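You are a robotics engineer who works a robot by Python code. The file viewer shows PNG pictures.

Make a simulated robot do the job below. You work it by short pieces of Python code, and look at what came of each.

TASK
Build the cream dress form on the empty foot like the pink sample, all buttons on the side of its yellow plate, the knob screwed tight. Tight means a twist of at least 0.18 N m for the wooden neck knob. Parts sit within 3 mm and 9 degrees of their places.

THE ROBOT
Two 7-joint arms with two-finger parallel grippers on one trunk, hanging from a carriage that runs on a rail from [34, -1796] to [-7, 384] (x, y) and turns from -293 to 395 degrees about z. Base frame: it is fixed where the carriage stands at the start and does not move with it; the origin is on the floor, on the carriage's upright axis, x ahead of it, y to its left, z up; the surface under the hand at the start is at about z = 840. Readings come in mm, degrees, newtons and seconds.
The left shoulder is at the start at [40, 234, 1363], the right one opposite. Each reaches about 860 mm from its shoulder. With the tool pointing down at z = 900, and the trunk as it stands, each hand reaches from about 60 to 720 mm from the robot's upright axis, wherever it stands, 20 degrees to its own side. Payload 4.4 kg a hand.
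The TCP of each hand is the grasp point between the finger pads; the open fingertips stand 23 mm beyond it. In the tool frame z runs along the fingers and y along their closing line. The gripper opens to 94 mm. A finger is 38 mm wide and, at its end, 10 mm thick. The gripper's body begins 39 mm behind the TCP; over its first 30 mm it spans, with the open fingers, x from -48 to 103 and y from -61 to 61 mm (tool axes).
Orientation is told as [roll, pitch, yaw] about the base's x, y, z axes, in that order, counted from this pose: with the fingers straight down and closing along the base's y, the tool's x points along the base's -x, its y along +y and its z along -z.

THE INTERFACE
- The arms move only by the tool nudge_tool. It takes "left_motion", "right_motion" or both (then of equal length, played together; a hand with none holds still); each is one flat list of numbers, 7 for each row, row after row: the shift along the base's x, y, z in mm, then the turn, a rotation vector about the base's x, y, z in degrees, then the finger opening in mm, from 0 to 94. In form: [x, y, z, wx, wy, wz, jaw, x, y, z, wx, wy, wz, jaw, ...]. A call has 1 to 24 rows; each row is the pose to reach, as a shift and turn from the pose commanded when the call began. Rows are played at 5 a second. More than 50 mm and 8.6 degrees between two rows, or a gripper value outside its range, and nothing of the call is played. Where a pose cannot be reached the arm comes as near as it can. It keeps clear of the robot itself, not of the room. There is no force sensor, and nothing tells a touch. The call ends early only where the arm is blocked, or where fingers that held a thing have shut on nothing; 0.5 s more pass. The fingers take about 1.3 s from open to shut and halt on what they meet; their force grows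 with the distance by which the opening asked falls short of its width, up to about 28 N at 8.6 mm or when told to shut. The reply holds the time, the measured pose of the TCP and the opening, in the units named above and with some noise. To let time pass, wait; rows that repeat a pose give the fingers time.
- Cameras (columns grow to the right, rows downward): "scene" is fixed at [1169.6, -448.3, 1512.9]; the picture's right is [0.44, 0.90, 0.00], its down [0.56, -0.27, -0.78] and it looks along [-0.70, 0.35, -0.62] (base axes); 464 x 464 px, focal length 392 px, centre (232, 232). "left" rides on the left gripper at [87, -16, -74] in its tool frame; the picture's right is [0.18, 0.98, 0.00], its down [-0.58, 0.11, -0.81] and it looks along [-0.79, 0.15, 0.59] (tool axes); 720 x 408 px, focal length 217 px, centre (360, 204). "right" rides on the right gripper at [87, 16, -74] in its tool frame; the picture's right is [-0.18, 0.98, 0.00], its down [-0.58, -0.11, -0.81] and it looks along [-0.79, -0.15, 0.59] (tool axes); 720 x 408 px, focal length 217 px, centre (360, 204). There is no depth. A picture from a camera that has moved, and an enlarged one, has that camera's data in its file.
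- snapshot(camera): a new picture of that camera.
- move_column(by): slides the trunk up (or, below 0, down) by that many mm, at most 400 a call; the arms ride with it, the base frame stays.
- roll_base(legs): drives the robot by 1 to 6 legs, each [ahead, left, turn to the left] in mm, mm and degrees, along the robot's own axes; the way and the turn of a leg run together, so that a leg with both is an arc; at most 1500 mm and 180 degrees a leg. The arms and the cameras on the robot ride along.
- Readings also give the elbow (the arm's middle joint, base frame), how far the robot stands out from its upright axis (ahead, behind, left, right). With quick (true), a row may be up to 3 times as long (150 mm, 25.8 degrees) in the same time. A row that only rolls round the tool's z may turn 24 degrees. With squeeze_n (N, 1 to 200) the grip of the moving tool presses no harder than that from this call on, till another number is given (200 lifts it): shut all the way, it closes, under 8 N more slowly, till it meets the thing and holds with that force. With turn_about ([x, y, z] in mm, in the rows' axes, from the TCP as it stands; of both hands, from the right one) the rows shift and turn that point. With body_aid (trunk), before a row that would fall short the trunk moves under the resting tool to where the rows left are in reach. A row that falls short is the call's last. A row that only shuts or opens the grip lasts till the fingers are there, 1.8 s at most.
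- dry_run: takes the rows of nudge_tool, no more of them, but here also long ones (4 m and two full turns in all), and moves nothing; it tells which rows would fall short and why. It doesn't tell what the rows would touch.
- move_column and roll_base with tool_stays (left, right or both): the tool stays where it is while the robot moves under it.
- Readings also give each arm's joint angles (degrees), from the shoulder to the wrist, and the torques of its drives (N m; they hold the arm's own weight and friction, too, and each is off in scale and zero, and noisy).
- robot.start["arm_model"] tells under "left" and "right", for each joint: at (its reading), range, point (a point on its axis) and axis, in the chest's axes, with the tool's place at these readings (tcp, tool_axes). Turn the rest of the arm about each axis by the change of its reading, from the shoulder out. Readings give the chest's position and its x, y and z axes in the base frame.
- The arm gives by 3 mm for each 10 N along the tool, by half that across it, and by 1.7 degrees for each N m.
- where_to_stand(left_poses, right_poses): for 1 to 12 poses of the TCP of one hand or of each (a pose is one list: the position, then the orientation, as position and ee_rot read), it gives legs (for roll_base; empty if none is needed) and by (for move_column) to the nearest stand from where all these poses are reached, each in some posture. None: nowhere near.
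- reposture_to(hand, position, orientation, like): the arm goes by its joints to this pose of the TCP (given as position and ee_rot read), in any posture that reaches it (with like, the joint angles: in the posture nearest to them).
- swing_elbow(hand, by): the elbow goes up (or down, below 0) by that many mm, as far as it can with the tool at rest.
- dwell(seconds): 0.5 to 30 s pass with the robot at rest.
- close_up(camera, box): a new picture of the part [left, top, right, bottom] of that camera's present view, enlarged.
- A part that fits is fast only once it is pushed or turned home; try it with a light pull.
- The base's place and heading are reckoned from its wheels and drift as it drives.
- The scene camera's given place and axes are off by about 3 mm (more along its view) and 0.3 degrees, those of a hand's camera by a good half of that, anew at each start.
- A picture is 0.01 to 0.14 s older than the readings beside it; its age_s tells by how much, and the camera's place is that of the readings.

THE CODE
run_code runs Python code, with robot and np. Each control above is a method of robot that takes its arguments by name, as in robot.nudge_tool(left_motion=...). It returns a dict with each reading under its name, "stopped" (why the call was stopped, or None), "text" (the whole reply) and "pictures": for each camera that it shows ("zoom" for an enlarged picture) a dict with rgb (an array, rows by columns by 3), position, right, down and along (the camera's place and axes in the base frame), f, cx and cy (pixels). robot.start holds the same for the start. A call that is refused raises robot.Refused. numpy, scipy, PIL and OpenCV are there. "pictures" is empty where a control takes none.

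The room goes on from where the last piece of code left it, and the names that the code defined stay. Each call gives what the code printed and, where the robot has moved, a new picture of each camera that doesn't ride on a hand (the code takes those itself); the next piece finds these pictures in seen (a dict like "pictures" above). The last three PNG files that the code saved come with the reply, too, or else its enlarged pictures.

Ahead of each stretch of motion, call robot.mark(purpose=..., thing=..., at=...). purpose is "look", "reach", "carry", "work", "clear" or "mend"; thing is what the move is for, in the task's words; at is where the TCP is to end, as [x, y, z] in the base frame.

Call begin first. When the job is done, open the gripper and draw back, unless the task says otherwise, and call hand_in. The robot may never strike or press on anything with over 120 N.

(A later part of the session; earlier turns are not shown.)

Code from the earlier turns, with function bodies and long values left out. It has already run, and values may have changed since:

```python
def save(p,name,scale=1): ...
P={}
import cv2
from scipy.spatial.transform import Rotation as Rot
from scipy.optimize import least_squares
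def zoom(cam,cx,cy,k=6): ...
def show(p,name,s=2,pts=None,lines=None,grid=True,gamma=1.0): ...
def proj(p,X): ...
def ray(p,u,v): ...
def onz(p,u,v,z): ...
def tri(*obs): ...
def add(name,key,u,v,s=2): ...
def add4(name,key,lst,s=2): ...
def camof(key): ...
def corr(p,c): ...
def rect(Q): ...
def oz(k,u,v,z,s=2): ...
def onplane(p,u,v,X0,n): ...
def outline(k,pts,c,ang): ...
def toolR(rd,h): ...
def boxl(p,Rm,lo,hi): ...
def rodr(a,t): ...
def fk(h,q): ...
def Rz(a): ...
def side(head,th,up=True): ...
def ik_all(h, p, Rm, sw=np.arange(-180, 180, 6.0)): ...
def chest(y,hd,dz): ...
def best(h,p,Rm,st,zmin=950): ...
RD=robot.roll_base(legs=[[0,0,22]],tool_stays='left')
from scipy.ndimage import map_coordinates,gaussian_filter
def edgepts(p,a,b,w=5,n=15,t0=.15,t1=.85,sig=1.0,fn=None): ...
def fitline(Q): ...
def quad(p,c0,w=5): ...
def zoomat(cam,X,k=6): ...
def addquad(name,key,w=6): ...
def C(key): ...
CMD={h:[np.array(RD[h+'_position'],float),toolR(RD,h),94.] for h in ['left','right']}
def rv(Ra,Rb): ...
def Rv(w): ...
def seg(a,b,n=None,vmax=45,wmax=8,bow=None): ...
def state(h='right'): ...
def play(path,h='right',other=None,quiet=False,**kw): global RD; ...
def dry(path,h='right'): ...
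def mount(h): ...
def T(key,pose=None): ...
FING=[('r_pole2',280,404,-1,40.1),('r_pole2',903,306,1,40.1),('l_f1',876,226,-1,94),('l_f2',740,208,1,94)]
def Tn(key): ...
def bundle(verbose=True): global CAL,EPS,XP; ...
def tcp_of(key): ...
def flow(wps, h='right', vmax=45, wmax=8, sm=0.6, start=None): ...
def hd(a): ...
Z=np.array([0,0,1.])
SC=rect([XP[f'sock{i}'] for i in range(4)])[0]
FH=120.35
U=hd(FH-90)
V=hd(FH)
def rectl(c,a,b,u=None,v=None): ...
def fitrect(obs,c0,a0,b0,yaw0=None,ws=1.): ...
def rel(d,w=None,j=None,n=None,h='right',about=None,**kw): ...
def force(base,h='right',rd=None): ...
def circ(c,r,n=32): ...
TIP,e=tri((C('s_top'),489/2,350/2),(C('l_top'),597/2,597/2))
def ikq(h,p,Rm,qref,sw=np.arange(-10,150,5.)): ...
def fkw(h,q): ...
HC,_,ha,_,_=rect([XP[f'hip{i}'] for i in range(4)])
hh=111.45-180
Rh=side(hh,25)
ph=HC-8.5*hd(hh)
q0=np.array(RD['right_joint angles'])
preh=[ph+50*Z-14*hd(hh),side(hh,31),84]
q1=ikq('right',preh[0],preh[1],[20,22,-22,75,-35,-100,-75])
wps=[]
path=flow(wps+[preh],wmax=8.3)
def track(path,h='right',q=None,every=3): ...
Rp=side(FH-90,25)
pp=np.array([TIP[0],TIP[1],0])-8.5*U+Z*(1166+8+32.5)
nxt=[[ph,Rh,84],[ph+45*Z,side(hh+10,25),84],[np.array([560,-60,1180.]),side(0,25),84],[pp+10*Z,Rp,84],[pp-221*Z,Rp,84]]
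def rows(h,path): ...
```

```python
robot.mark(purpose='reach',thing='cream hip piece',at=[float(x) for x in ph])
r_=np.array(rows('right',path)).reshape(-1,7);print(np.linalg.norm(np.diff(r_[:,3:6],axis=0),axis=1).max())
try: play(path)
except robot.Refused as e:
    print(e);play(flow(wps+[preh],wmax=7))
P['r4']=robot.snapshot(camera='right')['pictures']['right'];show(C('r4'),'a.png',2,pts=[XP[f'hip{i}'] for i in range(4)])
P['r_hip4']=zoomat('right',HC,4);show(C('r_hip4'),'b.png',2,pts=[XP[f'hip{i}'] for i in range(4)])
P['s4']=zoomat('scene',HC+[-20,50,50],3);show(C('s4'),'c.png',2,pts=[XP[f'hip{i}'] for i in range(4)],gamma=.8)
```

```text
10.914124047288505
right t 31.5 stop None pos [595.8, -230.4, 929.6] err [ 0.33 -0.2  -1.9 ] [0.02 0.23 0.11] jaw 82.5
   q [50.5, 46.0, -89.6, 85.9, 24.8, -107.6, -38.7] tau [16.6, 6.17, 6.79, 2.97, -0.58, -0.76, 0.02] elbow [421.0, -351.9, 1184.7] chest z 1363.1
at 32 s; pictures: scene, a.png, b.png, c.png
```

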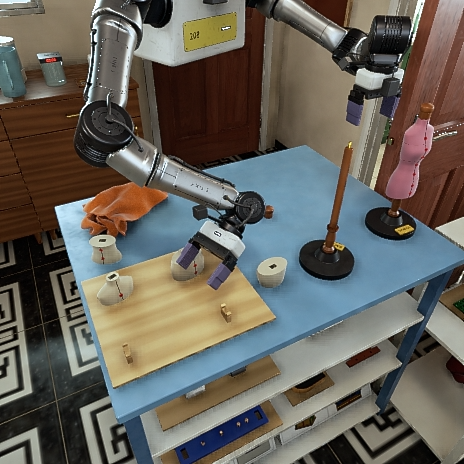

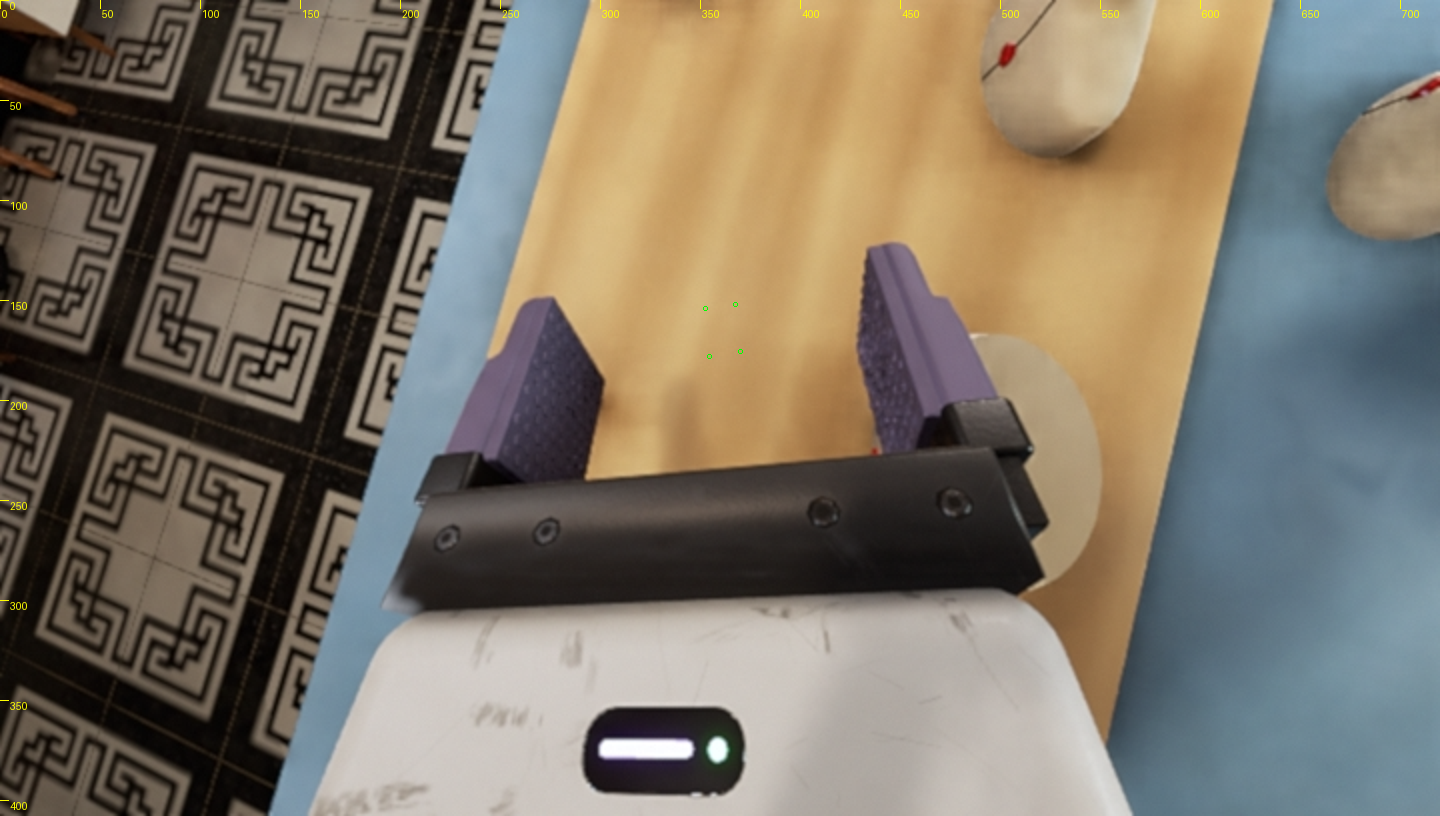

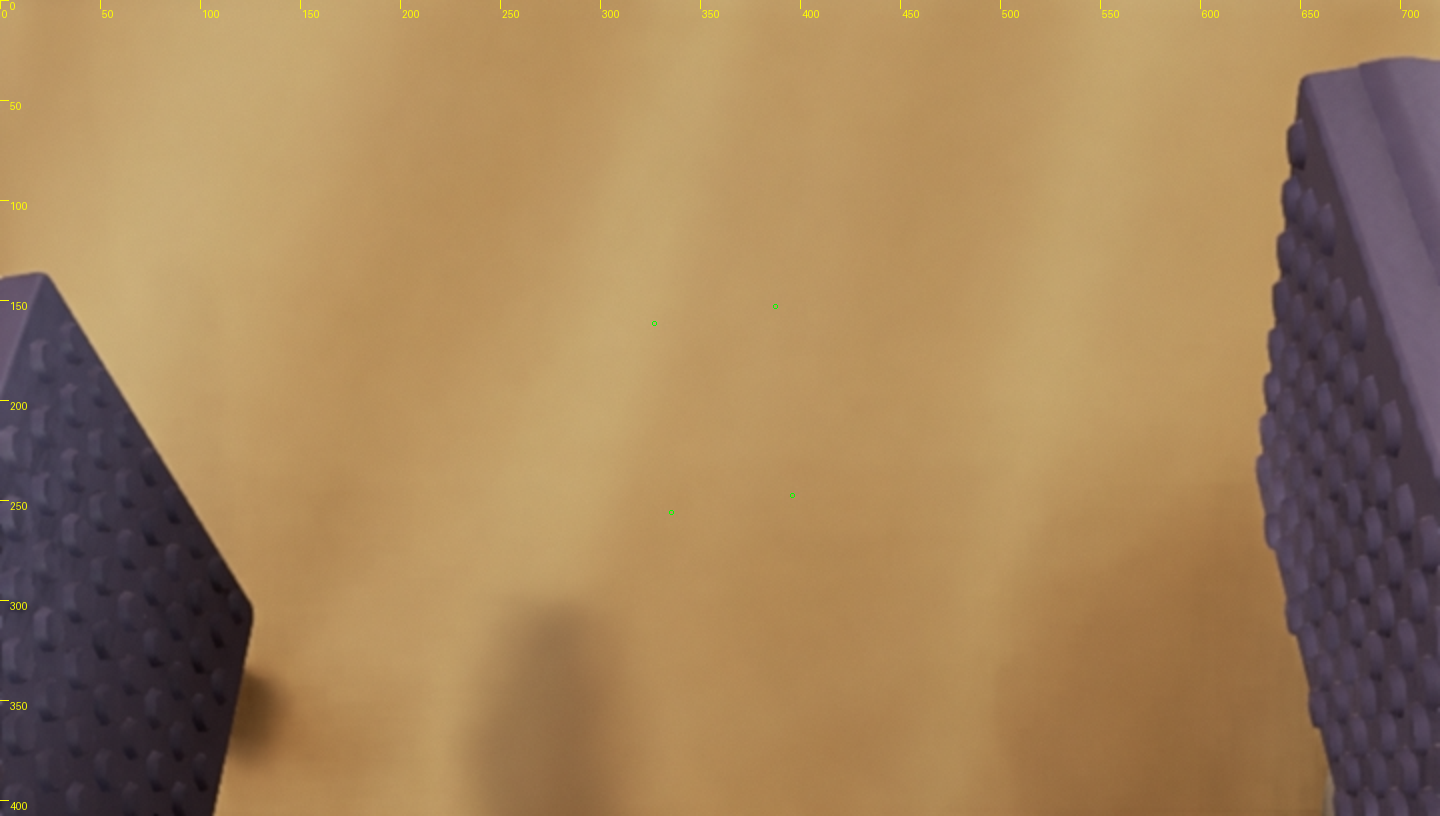

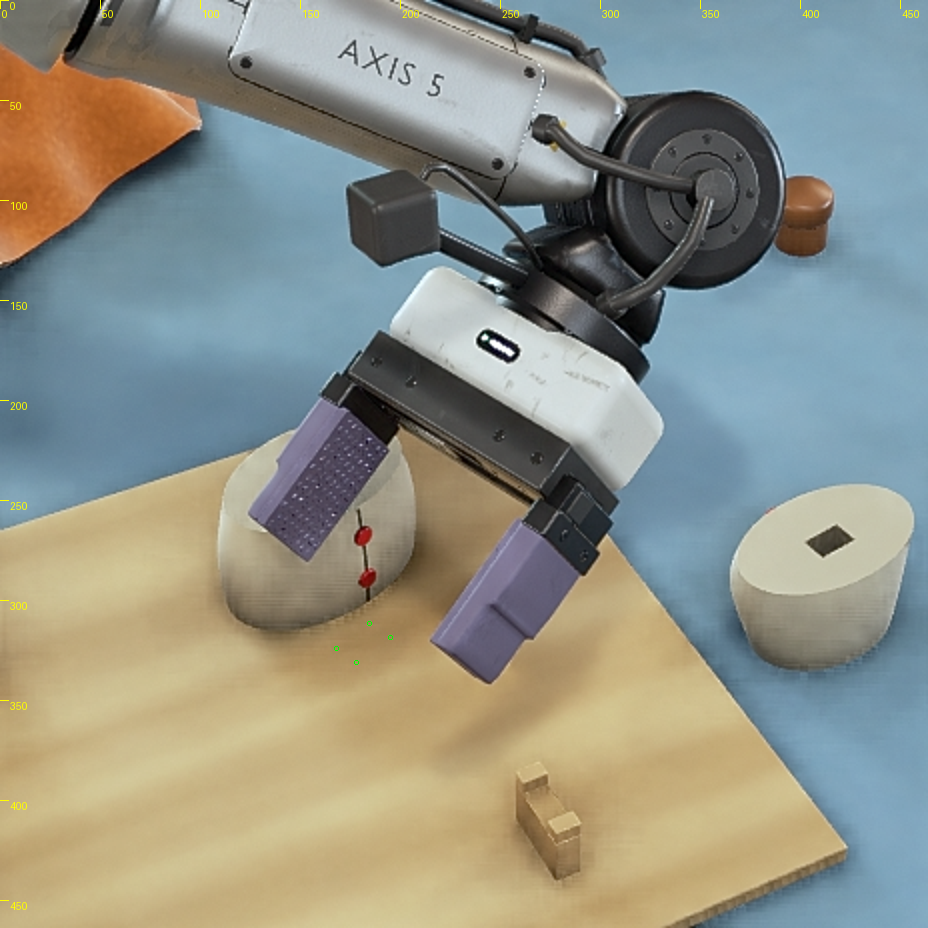

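```python
print('seam top',oz('s4',358,510,899.3),'bottom',oz('s4',368,601,849.3))
Q=[oz('r4',*q,899.3) for q in [(975,333),(1010,336),(1060,368),(1092,425),(1101,480),(1090,535),(1050,583)]]+[oz('s4',*q,899.3) for q in [(290,430),(255,452),(358,510),(392,470)]]
st=oz('s4',358,510,899.3)
def f(x):
    c=np.array([x[0],x[1],899.3]);u,v=hd(x[2]+90),hd(x[2])
    return [(np.hypot((q-c)@u/38.55,(q-c)@v/27.76)-1)*30 for q in Q]+list((c+28*v-st)[:2])
s=least_squares(f,[525,-230,21]);print(s.x,s.fun)
P['s5']=zoom('scene',170,260,2);show(C('s5'),'a.png',2,pts=list(XP.values()))
P['s_knob2']=zoom('scene',268,212);show(C('s_knob2'),'b.png',2)
```

```text
seam top [ 537.49 -226.15  899.3 ] bottom [ 537.15 -224.63  849.3 ]
[ 510.76 -234.3    20.06] [-0.1  -0.55 -0.61 -0.55 -0.    0.55  1.3   0.08 -0.88  0.17 -1.47 -0.42  1.45]
at 32 s; pictures: a.png, b.png
```

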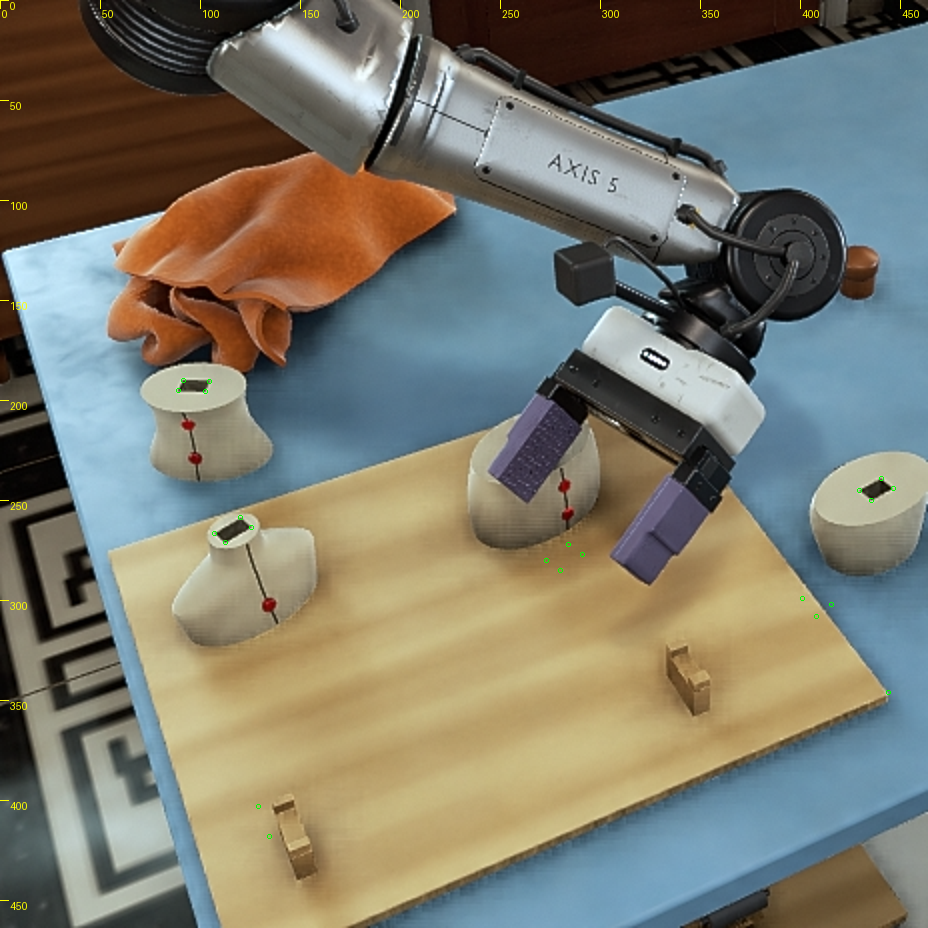

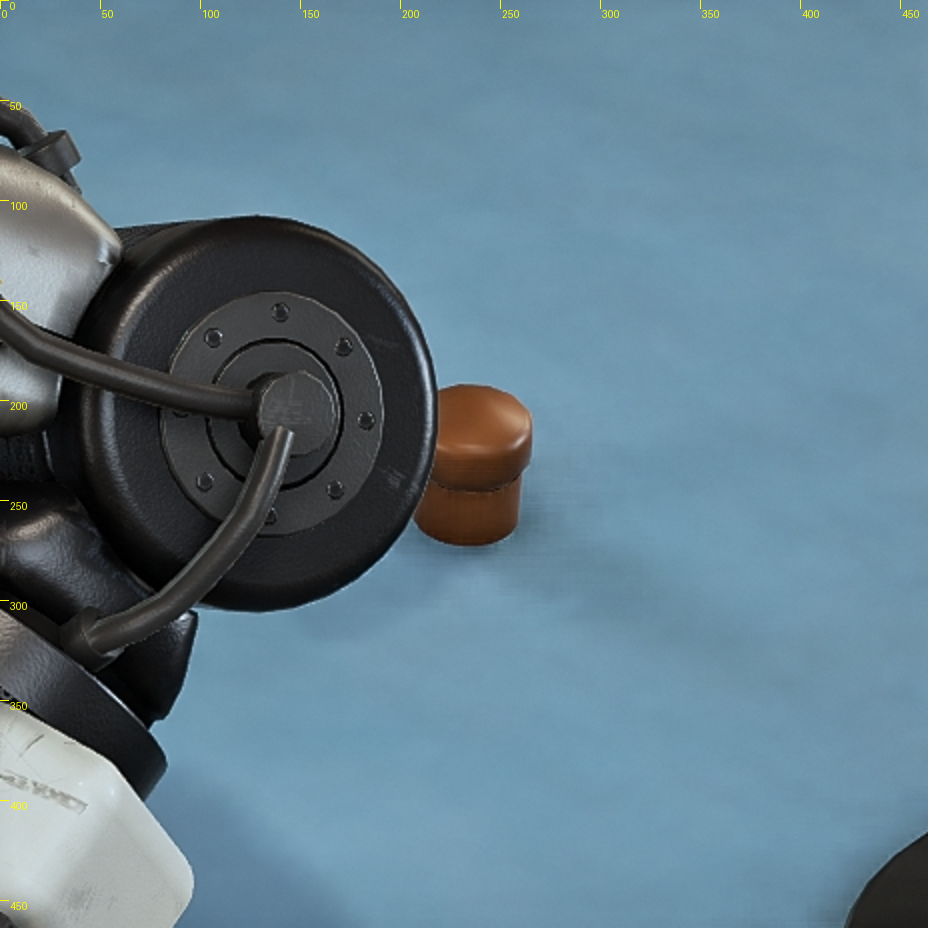

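```python
HC=np.array([510.8,-234.8,899.3]);ph=HC-8.5*hd(hh);ph[2]=881.5
robot.mark(purpose='reach',thing='cream hip piece',at=[float(x) for x in ph])
a=CMD['right'];preh=[ph+58*Z-12*hd(hh),side(hh,31),84]
path=flow([[a[0]+[-15,3,16],a[1],84,20],[preh[0]+[15,-3,7],a[1],84,35],preh+[20]])
play(path)
P['r_hip5']=zoomat('right',HC,2.5);show(C('r_hip5'),'b.png',2,pts=rectl(HC,16.6,10.6,hd(hh),hd(hh+90)))
P['s_hip5']=zoomat('scene',HC,6);show(C('s_hip5'),'c.png',2,pts=rectl(HC,16.6,10.6,hd(hh),hd(hh+90)),gamma=.8)
```

```text
right t 32.9 stop None pos [502.5, -217.0, 939.7] err [-0.8  -1.28  0.2 ] [0.21 0.03 0.14] jaw 82.5
   q [55.9, 48.1, -104.3, 103.1, 34.0, -114.9, -20.5] tau [15.17, 4.53, 5.93, 3.18, -0.28, -0.75, -0.02] elbow [427.4, -361.1, 1206.9] chest z 1363.3
at 33 s; pictures: scene, b.png, c.png
```

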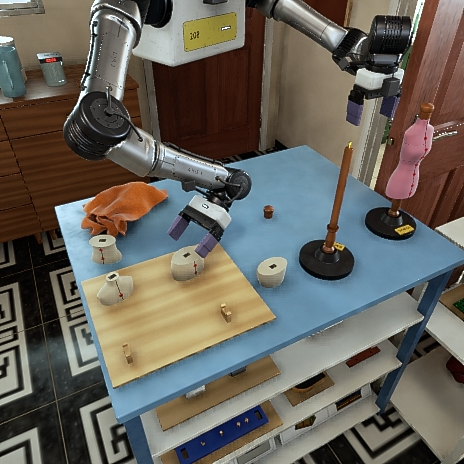

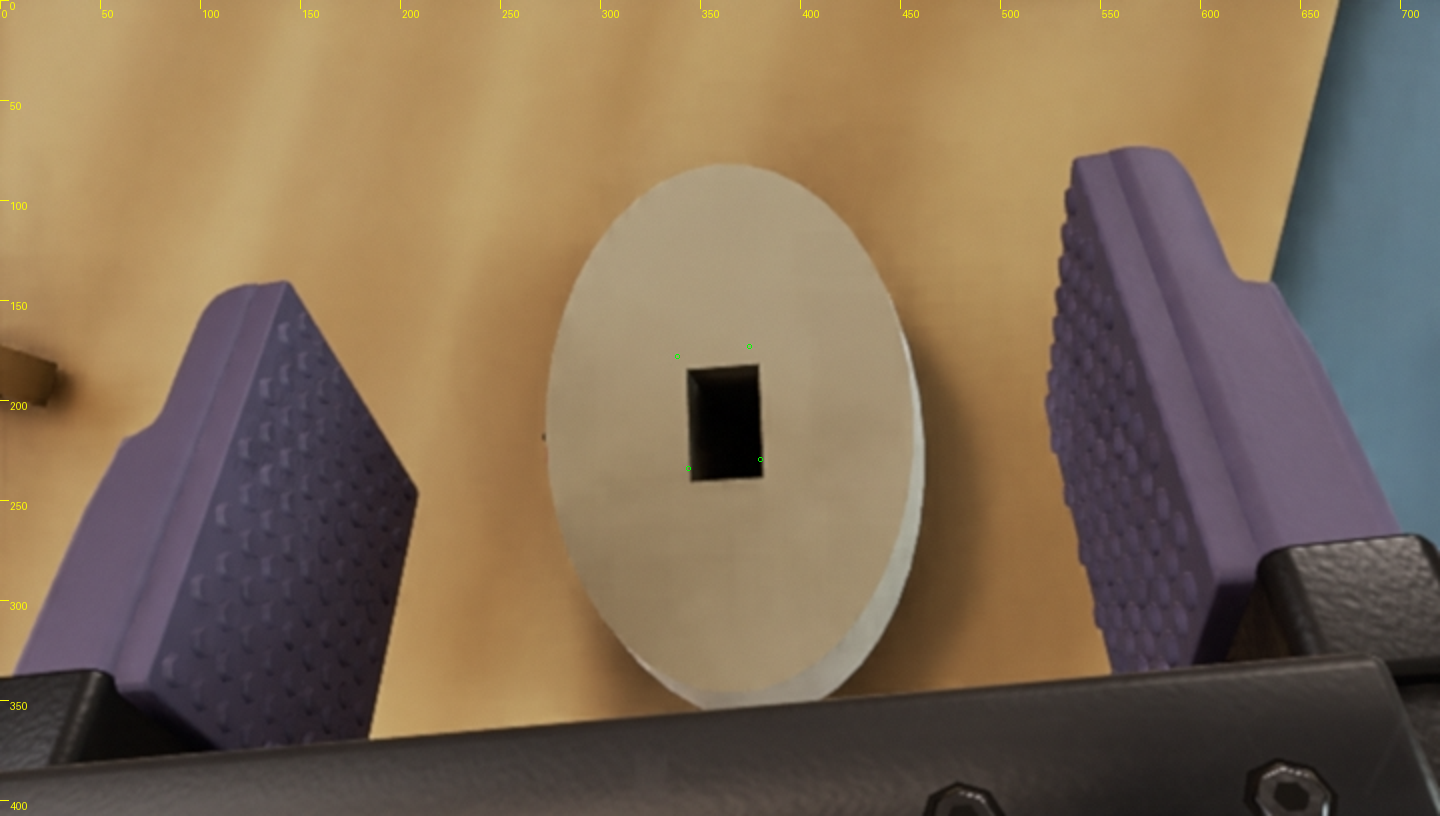

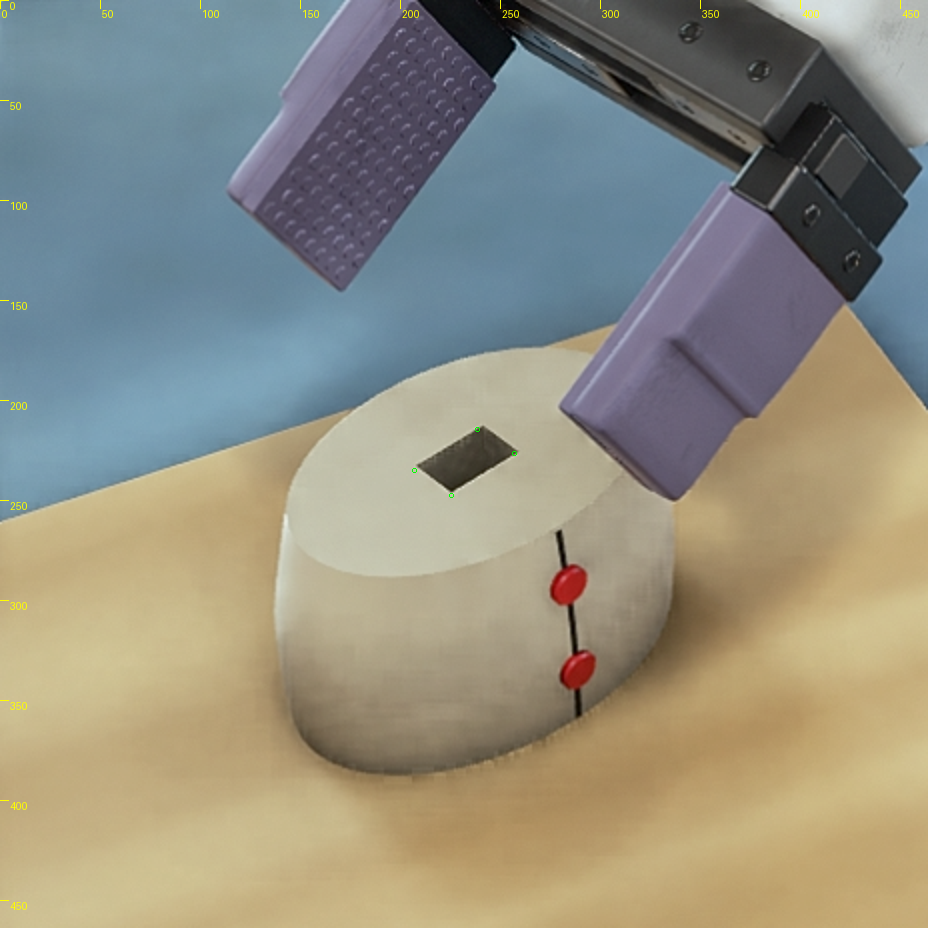

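```python
add4('hipb','r_hip5',quad(P['r_hip5'],np.array([(759,364),(764,477),(691,482),(686,369)])/2,3),s=1)
add4('hipb','s_hip5',quad(P['s_hip5'],np.array([(415,466),(483,425),(519,452),(451,493)])/2,3),s=1)
add('tip','s_topA',489,350);add('tip','l_topA',597,597)
FING+= [('r_hip4',46,273,-1,82.5),('r_hip4',1302,77,1,82.5)]
bundle()
for n in ['sock','hipb','bust','neck','waist']: print(n,rect([XP[f'{n}{i}'] for i in range(4)]))
TIP=XP['tip'];SC=rect([XP[f'sock{i}'] for i in range(4)])[0];print(TIP)
HC,_,a1,_,a2=rect([XP[f'hipb{i}'] for i in range(4)]);hh=(a1*2+a2+90)/3-180;print(hh)
Rh=side(hh,25);ph=HC-8.5*hd(hh);ph[2]=882
Rp=side(FH-90,25);pp=np.array([TIP[0],TIP[1],0])-8.5*U+Z*(1166+8+33)
nxt=[[ph,Rh,84],[ph+30*Z,side(hh+6,25),84],[np.array([545,-150,1060.]),side(-20,25),84],[np.array([575,-20,1200.]),side(10,25),84],[pp+5*Z,Rp,84],[pp-221*Z,Rp,84]]
track(flow(nxt),every=2);dry(nxt)
```

```text
cost 28.080731240499496 269 [18.22  1.07 22.65]
[[-0.48 -0.13 -0.52 -0.14  0.4  -0.14]
 [ 1.65  0.2  -1.02  0.07  0.03  0.04]
 [ 1.29 -0.86 -1.18 -0.08  0.13 -0.11]]
[[-0.03 -0.3  -0.03  0.04 -0.01  0.02]
 [-0.   -0.   -0.    0.   -0.    0.  ]
 [ 0.08 -0.03 -0.4  -0.02 -0.02  0.02]
 [ 0.2  -0.19 -0.13  0.02  0.02  0.  ]
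 [-0.17  0.34  0.6  -0.04  0.07 -0.04]
 [-0.03 -0.09 -0.22  0.02 -0.02 -0.03]]
sock (array([624.13,  92.64, 880.96]), np.float64(20.57), np.float64(30.43), np.float64(14.53), np.float64(-59.66))
hipb (array([ 509.46, -233.56,  898.24]), np.float64(16.66), np.float64(108.05), np.float64(10.61), np.float64(18.51))
bust (array([620.86, -64.11, 885.96]), np.float64(16.65), np.float64(100.33), np.float64(10.71), np.float64(10.14))
neck (array([ 509.62, -406.79,  903.77]), np.float64(16.67), np.float64(109.36), np.float64(10.73), np.float64(19.95))
waist (array([ 366.01, -398.71,  895.89]), np.float64(17.06), np.float64(58.79), np.float64(9.6), np.float64(-29.95))
[ 623.02   92.98 1165.89]
-71.79666666666667
0 [ 506. -222.  906.] [  55.   44. -108.   95.   34. -114.  -18.] [ 430. -338. 1188.] 105.0 1
2 [ 513. -213.  935.] [  62.   45. -117.  102.   30. -114.  -21.] [ 445. -337. 1216.] 110.0 1
4 [ 526. -188.  986.] [  68.   47. -120.  113.   19. -113.  -31.] [ 452. -349. 1248.] 110.0 2
6 [ 539. -161. 1037.] [  75.   51. -122.  122.   10. -109.  -43.] [ 454. -366. 1282.] 110.0 6
8 [ 553. -117. 1095.] [  85.   51. -124.  128.    8. -101.  -53.] [ 462. -366. 1323.] 110.0 14
10 [ 566.  -58. 1159.] [  96.   49. -124.  130.   11.  -92.  -62.] [ 472. -350. 1372.] 110.0 14
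12 [ 587.   11. 1202.] [ 101.   45. -121.  126.   15.  -77.  -70.] [ 479. -326. 1403.] 110.0 18
14 [ 612.   78. 1194.] [  99.   40. -119.  116.   13.  -62.  -75.] [ 490. -291. 1396.] 110.0 28
16 [ 616.   89. 1119.] [  89.   37. -119.  109.    3.  -59.  -71.] [ 495. -272. 1345.] 110.0 28
18 [ 616.   89. 1030.] [  79.   33. -120.  100.   -8.  -57.  -65.] [ 490. -255. 1284.] 110.0 27
19 [616.  89. 986.] [  74.   31. -120.   94.  -12.  -56.  -62.] [ 483. -244. 1254.] 110.0 27
every row is in reach
at 33 s; pictures: scene
```

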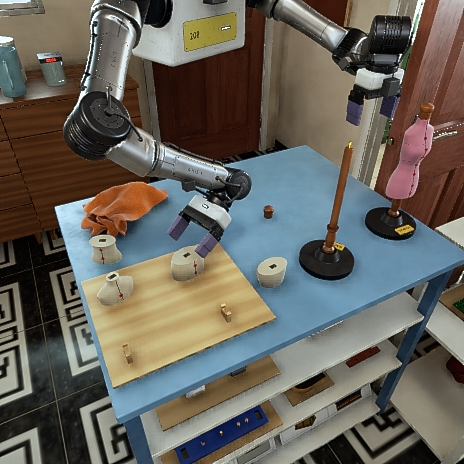

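```python
path=flow([[ph+22*Z-3*hd(hh),side(hh,26),80,20],[ph,Rh,76,12]])
play(path)
P['r_g0']=zoomat('right',HC,2.2)
play([[ph,Rh,0]])
P['r_g1']=zoomat('right',HC,2.2);P['s_g1']=zoomat('scene',HC,6)
for k,n in [('r_g0','a'),('r_g1','b'),('s_g1','c')]: show(C(k),n+'.png',2,pts=rectl(HC,16.6,10.6,hd(hh),hd(hh+90)))
```

```text
right t 34.1 stop None pos [506.2, -227.1, 882.4] err [-0.61 -1.62  0.4 ] [-0.07  0.2  -0.06] jaw 76.6
   q [50.8, 41.9, -105.5, 89.0, 32.4, -113.3, -18.8] tau [15.92, 5.64, 5.51, 2.37, -0.34, -0.78, -0.08] elbow [418.4, -327.9, 1170.3] chest z 1363.3
right t 35.4 stop None pos [507.3, -226.6, 882.7] err [ 0.49 -1.12  0.7 ] [0.05 0.15 0.02] jaw 57.9
   q [50.8, 41.8, -105.5, 88.9, 32.3, -113.2, -18.8] tau [15.41, 5.1, 5.23, 2.84, -0.3, -0.86, -0.02] elbow [418.4, -327.9, 1170.3] chest z 1363.3
at 35 s; pictures: scene, a.png, b.png, c.png
```

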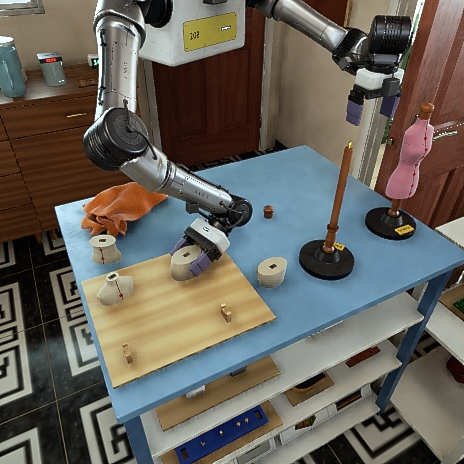

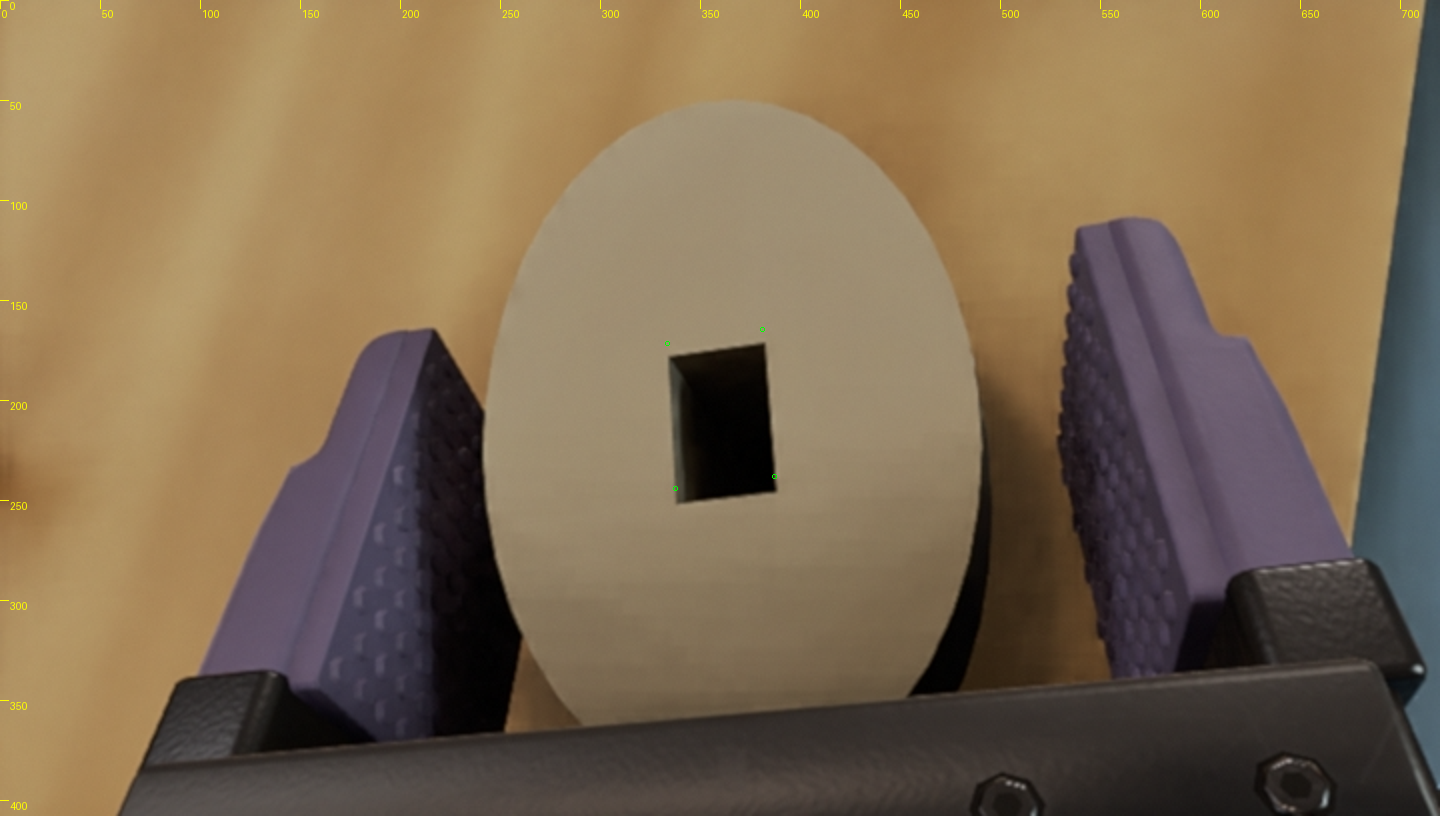

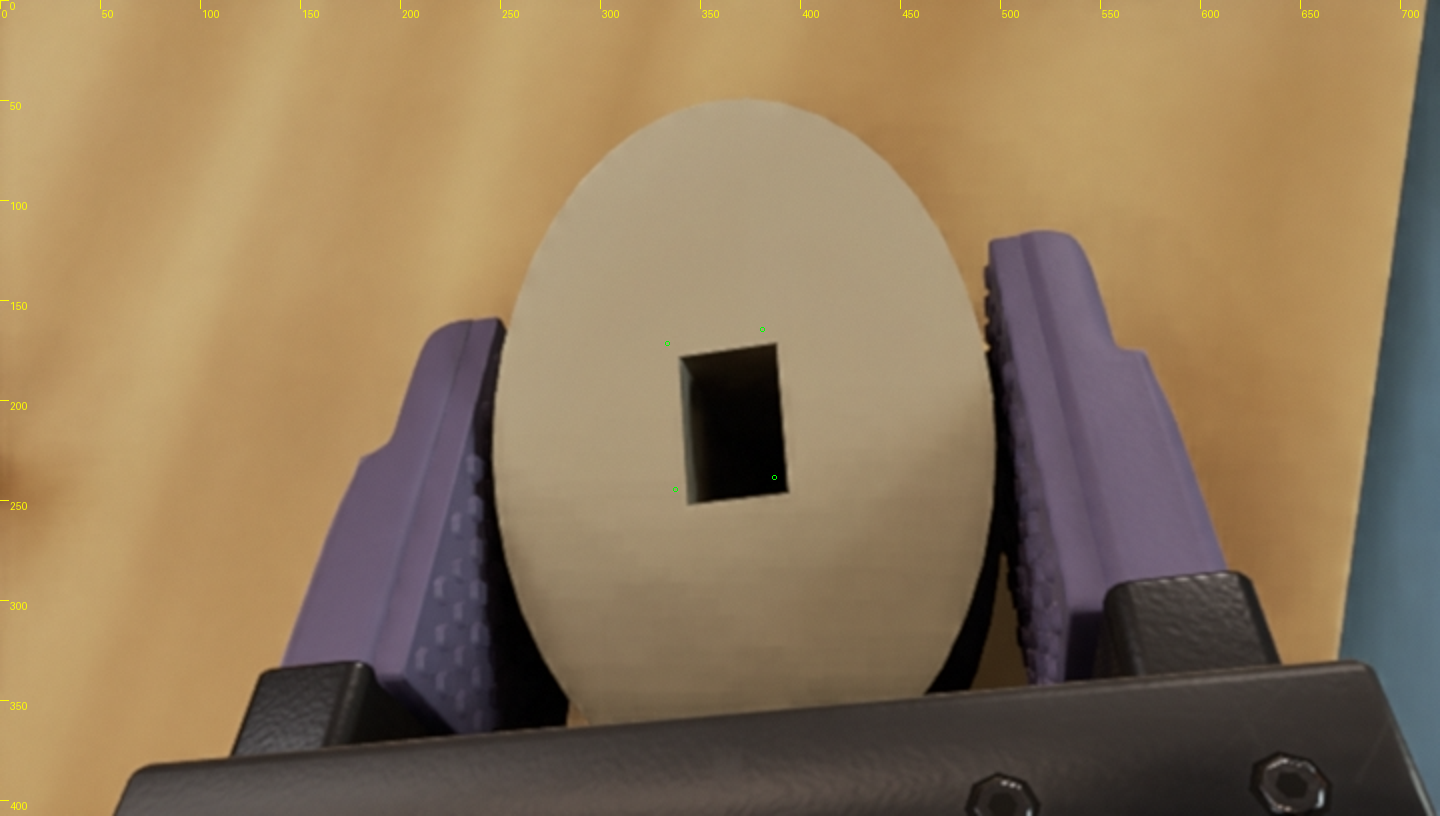

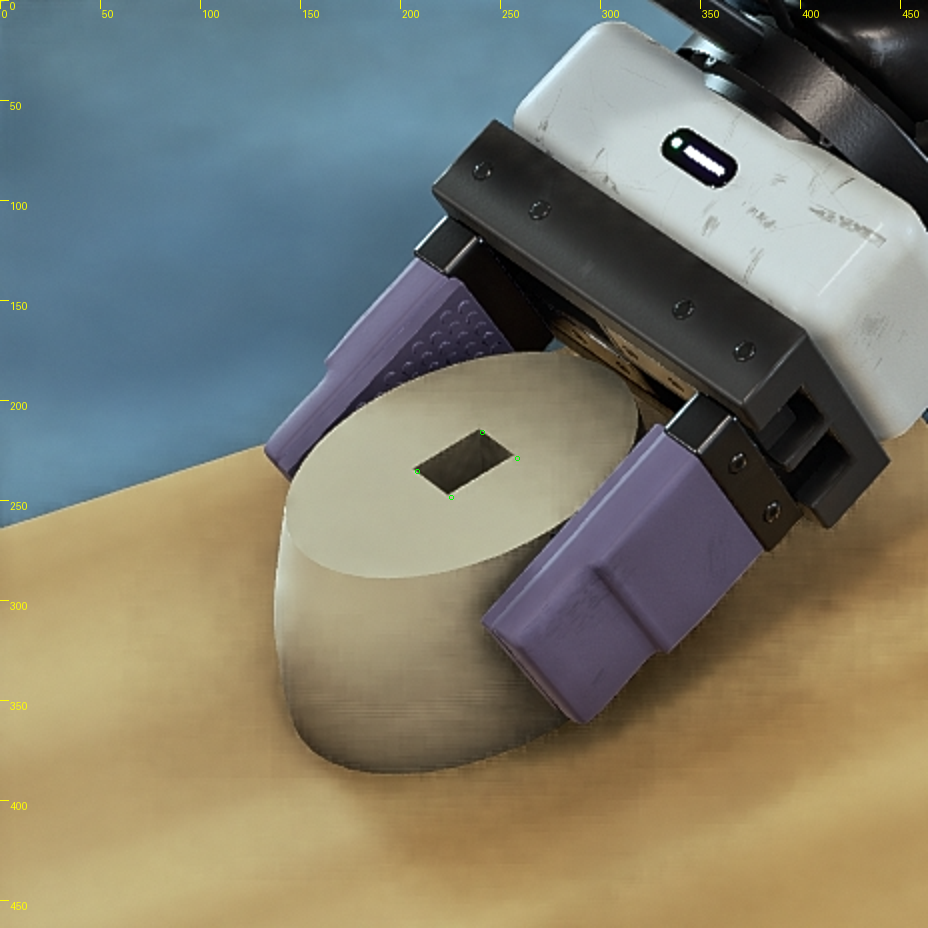

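```python
def findhole(key,X,cam=None):
    # dark quad near projected X
    p=P[key];u,v=proj(cam or C(key),X);gr=gaussian_filter(p['rgb'].astype(float).mean(2),1)
    y0,x0=int(v),int(u);r=int(p['f']*14/100);win=gr[max(0,y0-r):y0+r,max(0,x0-r):x0+r]
    th=np.percentile(win,75)*.8
    n,lab=cv2.connectedComponents((gr<th).astype(np.uint8));m=(lab==lab[y0,x0]).astype(np.uint8)
    cn=max(cv2.findContours(m,cv2.RETR_EXTERNAL,cv2.CHAIN_APPROX_NONE)[0],key=len)
    for e in np.linspace(.02,.1,9):
        ap=cv2.approxPolyDP(cv2.convexHull(cn),e*cv2.arcLength(cn,True),True)
        if len(ap)==4: break
    c=ap[:,0,:]+.5;d=c-c.mean(0);c=c[np.argsort((np.arctan2(d[:,1],d[:,0])-np.pi/2)%(2*np.pi))]
    return quad(p,c,3)   # order: near-left, far-left, far-right, near-right
LV=side(0,25)  # level frame: X ahead, Y left, Z up, origin TCP
def inhand(key,ztop):
    t=T(key,[np.zeros(3),LV]);c=findhole(key,[7,0,ztop],t)
    return rect([onz(t,*q,ztop) for q in c])
print(inhand('r_g0',16.3),inhand('r_g1',16.3))
ih=inhand('r_g1',16.3);off=ih[0]
robot.mark(purpose='carry',thing='cream hip piece',at=[float(x) for x in [*(TIP-off[0]*U-off[1]*V)[:2],986]])
pp=TIP-off[0]*U-off[1]*V+Z*(7+33.7)
pv=pp-98*U
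nxt=[[ph+25*Z,side(hh+4,25),0,15],[np.array([522,-150,1040.]),side(-25,25),0],[np.array([522,-30,1185.]),side(15,25),0],[pv,Rp,0,35]]
path=flow(nxt);dry(path);play(path)
P['r_v']=zoomat('right',TIP,4);P['r_g2']=zoom('right',355,152,2.2);print(inhand('r_g2',16.3))
show(C('r_v'),'a.png',2,pts=[TIP]+rectl(TIP-13.5*Z,16,10));show(C('r_g2'),'b.png',2)
```

```text
(array([ 6.93,  1.55, 16.3 ]), np.float64(16.64), np.float64(-0.19), np.float64(10.71), np.float64(-90.1)) (array([ 6.63, -0.14, 16.3 ]), np.float64(16.67), np.float64(-0.02), np.float64(10.75), np.float64(-90.03))
every row is in reach
right t 38.9 stop None pos [534.7, 40.7, 1207.8] err [2.04 0.47 1.21] [ 0.15  0.08 -0.19] jaw 57.9
   q [102.9, 44.6, -122.7, 132.6, 10.3, -70.9, -72.1] tau [17.38, -1.33, 8.04, 0.88, -0.92, -0.27, 0.02] elbow [476.7, -325.4, 1410.6] chest z 1363.2
(array([ 6.63, -0.15, 16.3 ]), np.float64(16.62), np.float64(-0.2), np.float64(10.74), np.float64(-88.83))
at 39 s; pictures: scene, a.png, b.png
```

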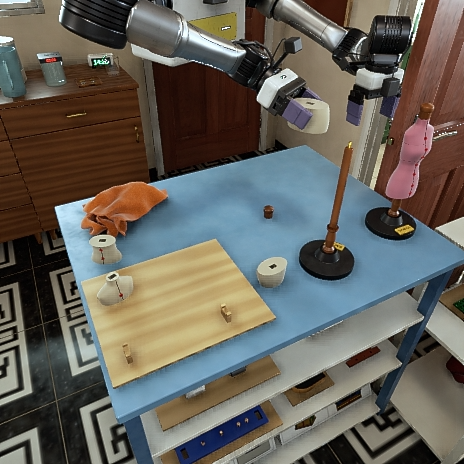

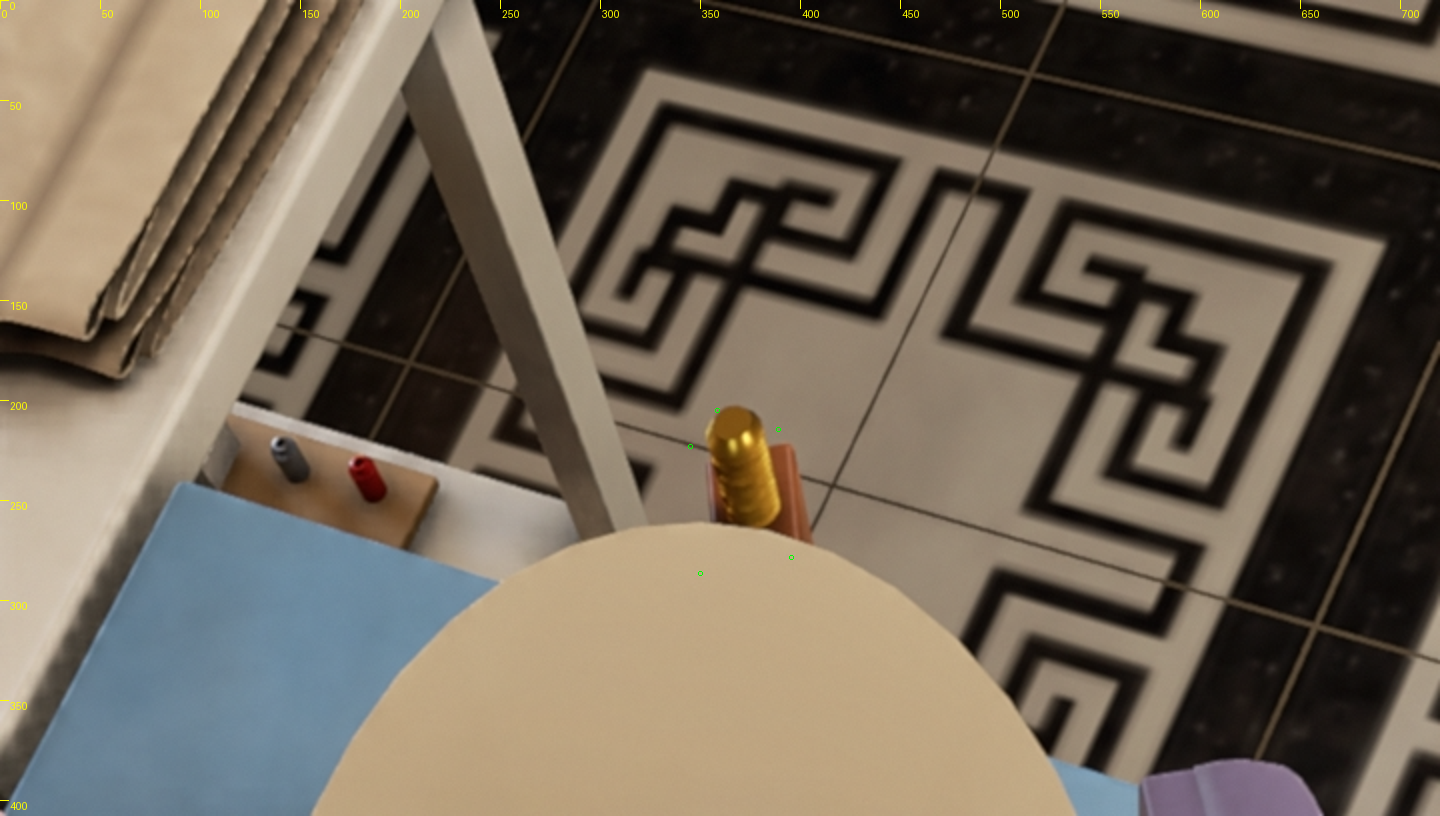

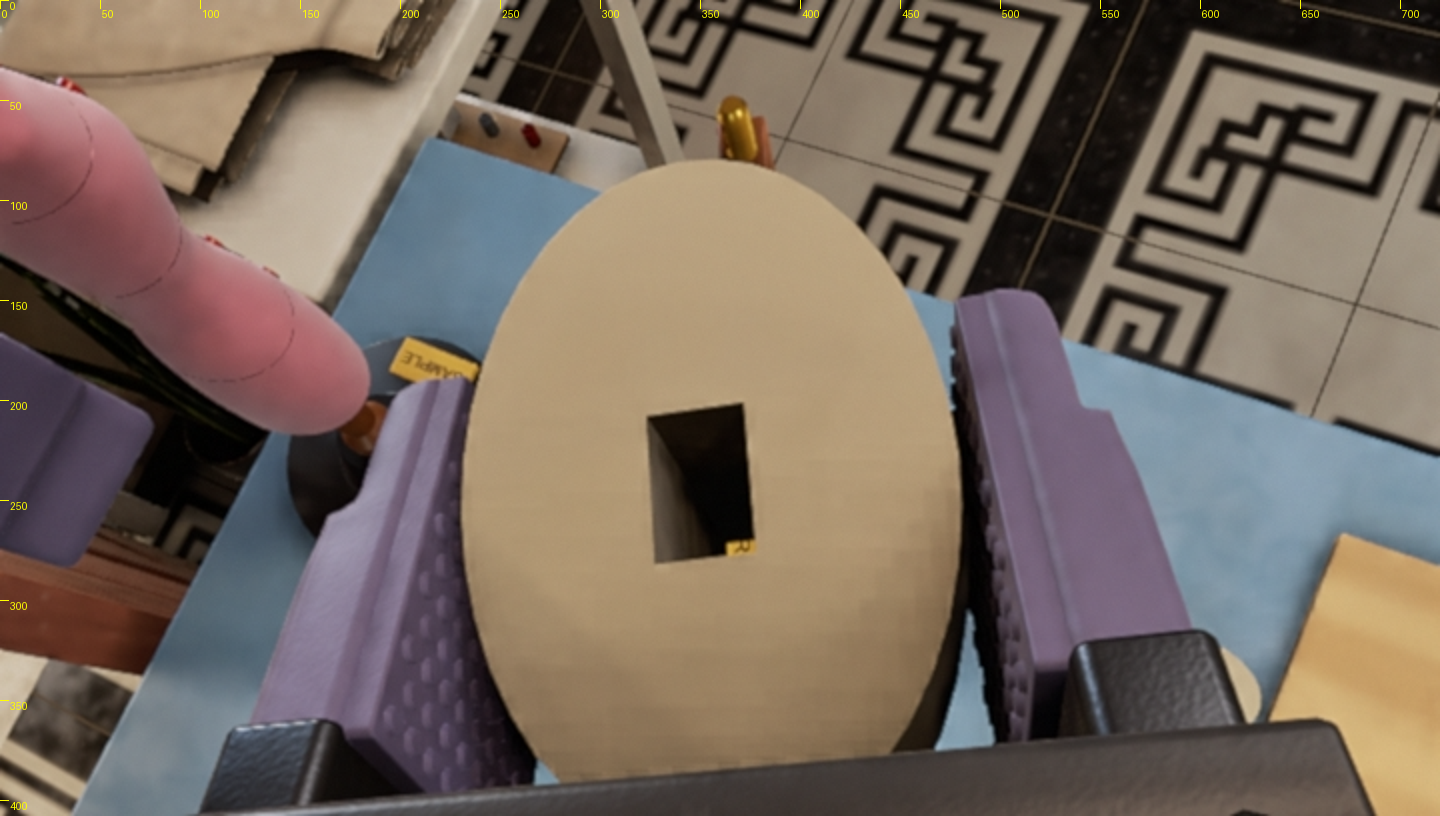

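```python
t=T('r_g2',[np.zeros(3),LV]);print('bottom corner',onz(t,726/2,543/2,16.3-50),'expected',off+[8.3,5.35,-50])
t=T('r_v',[np.zeros(3),LV]);print('stud in level frame',[onz(t,735/2,423/2,z) for z in (-41,-42,-43)])
P['l_top']=zoomat('left',SC+270*Z,6);P['s_top']=zoomat('scene',SC+270*Z,8)
hc=np.array(RD['right_position'])+off[0]*U+off[1]*V+16.3*Z
P['s_h']=zoomat('scene',(hc+TIP)/2,5);P['l_h']=zoomat('left',(hc+TIP)/2,2.2)
def ell(c,a,b,n=36): return [c+a*np.cos(t)*U+b*np.sin(t)*V for t in np.linspace(0,2*np.pi,n+1)]
for k,n in [('s_h','a'),('l_h','b'),('l_top','c')]:
    show(C(k),n+'.png',2,pts=rectl(TIP-13.5*Z,16,10)+[TIP]+rectl(hc,16.6,10.6)+ell(hc,38.55,27.76))
```

```text
bottom corner [ 15.22   5.55 -33.7 ] expected [ 14.93   5.21 -33.7 ]
stud in level frame [array([101.1 ,  -0.75, -41.  ]), array([101.97,  -0.63, -42.  ]), array([102.83,  -0.52, -43.  ])]
at 39 s; pictures: a.png, b.png, c.png
```

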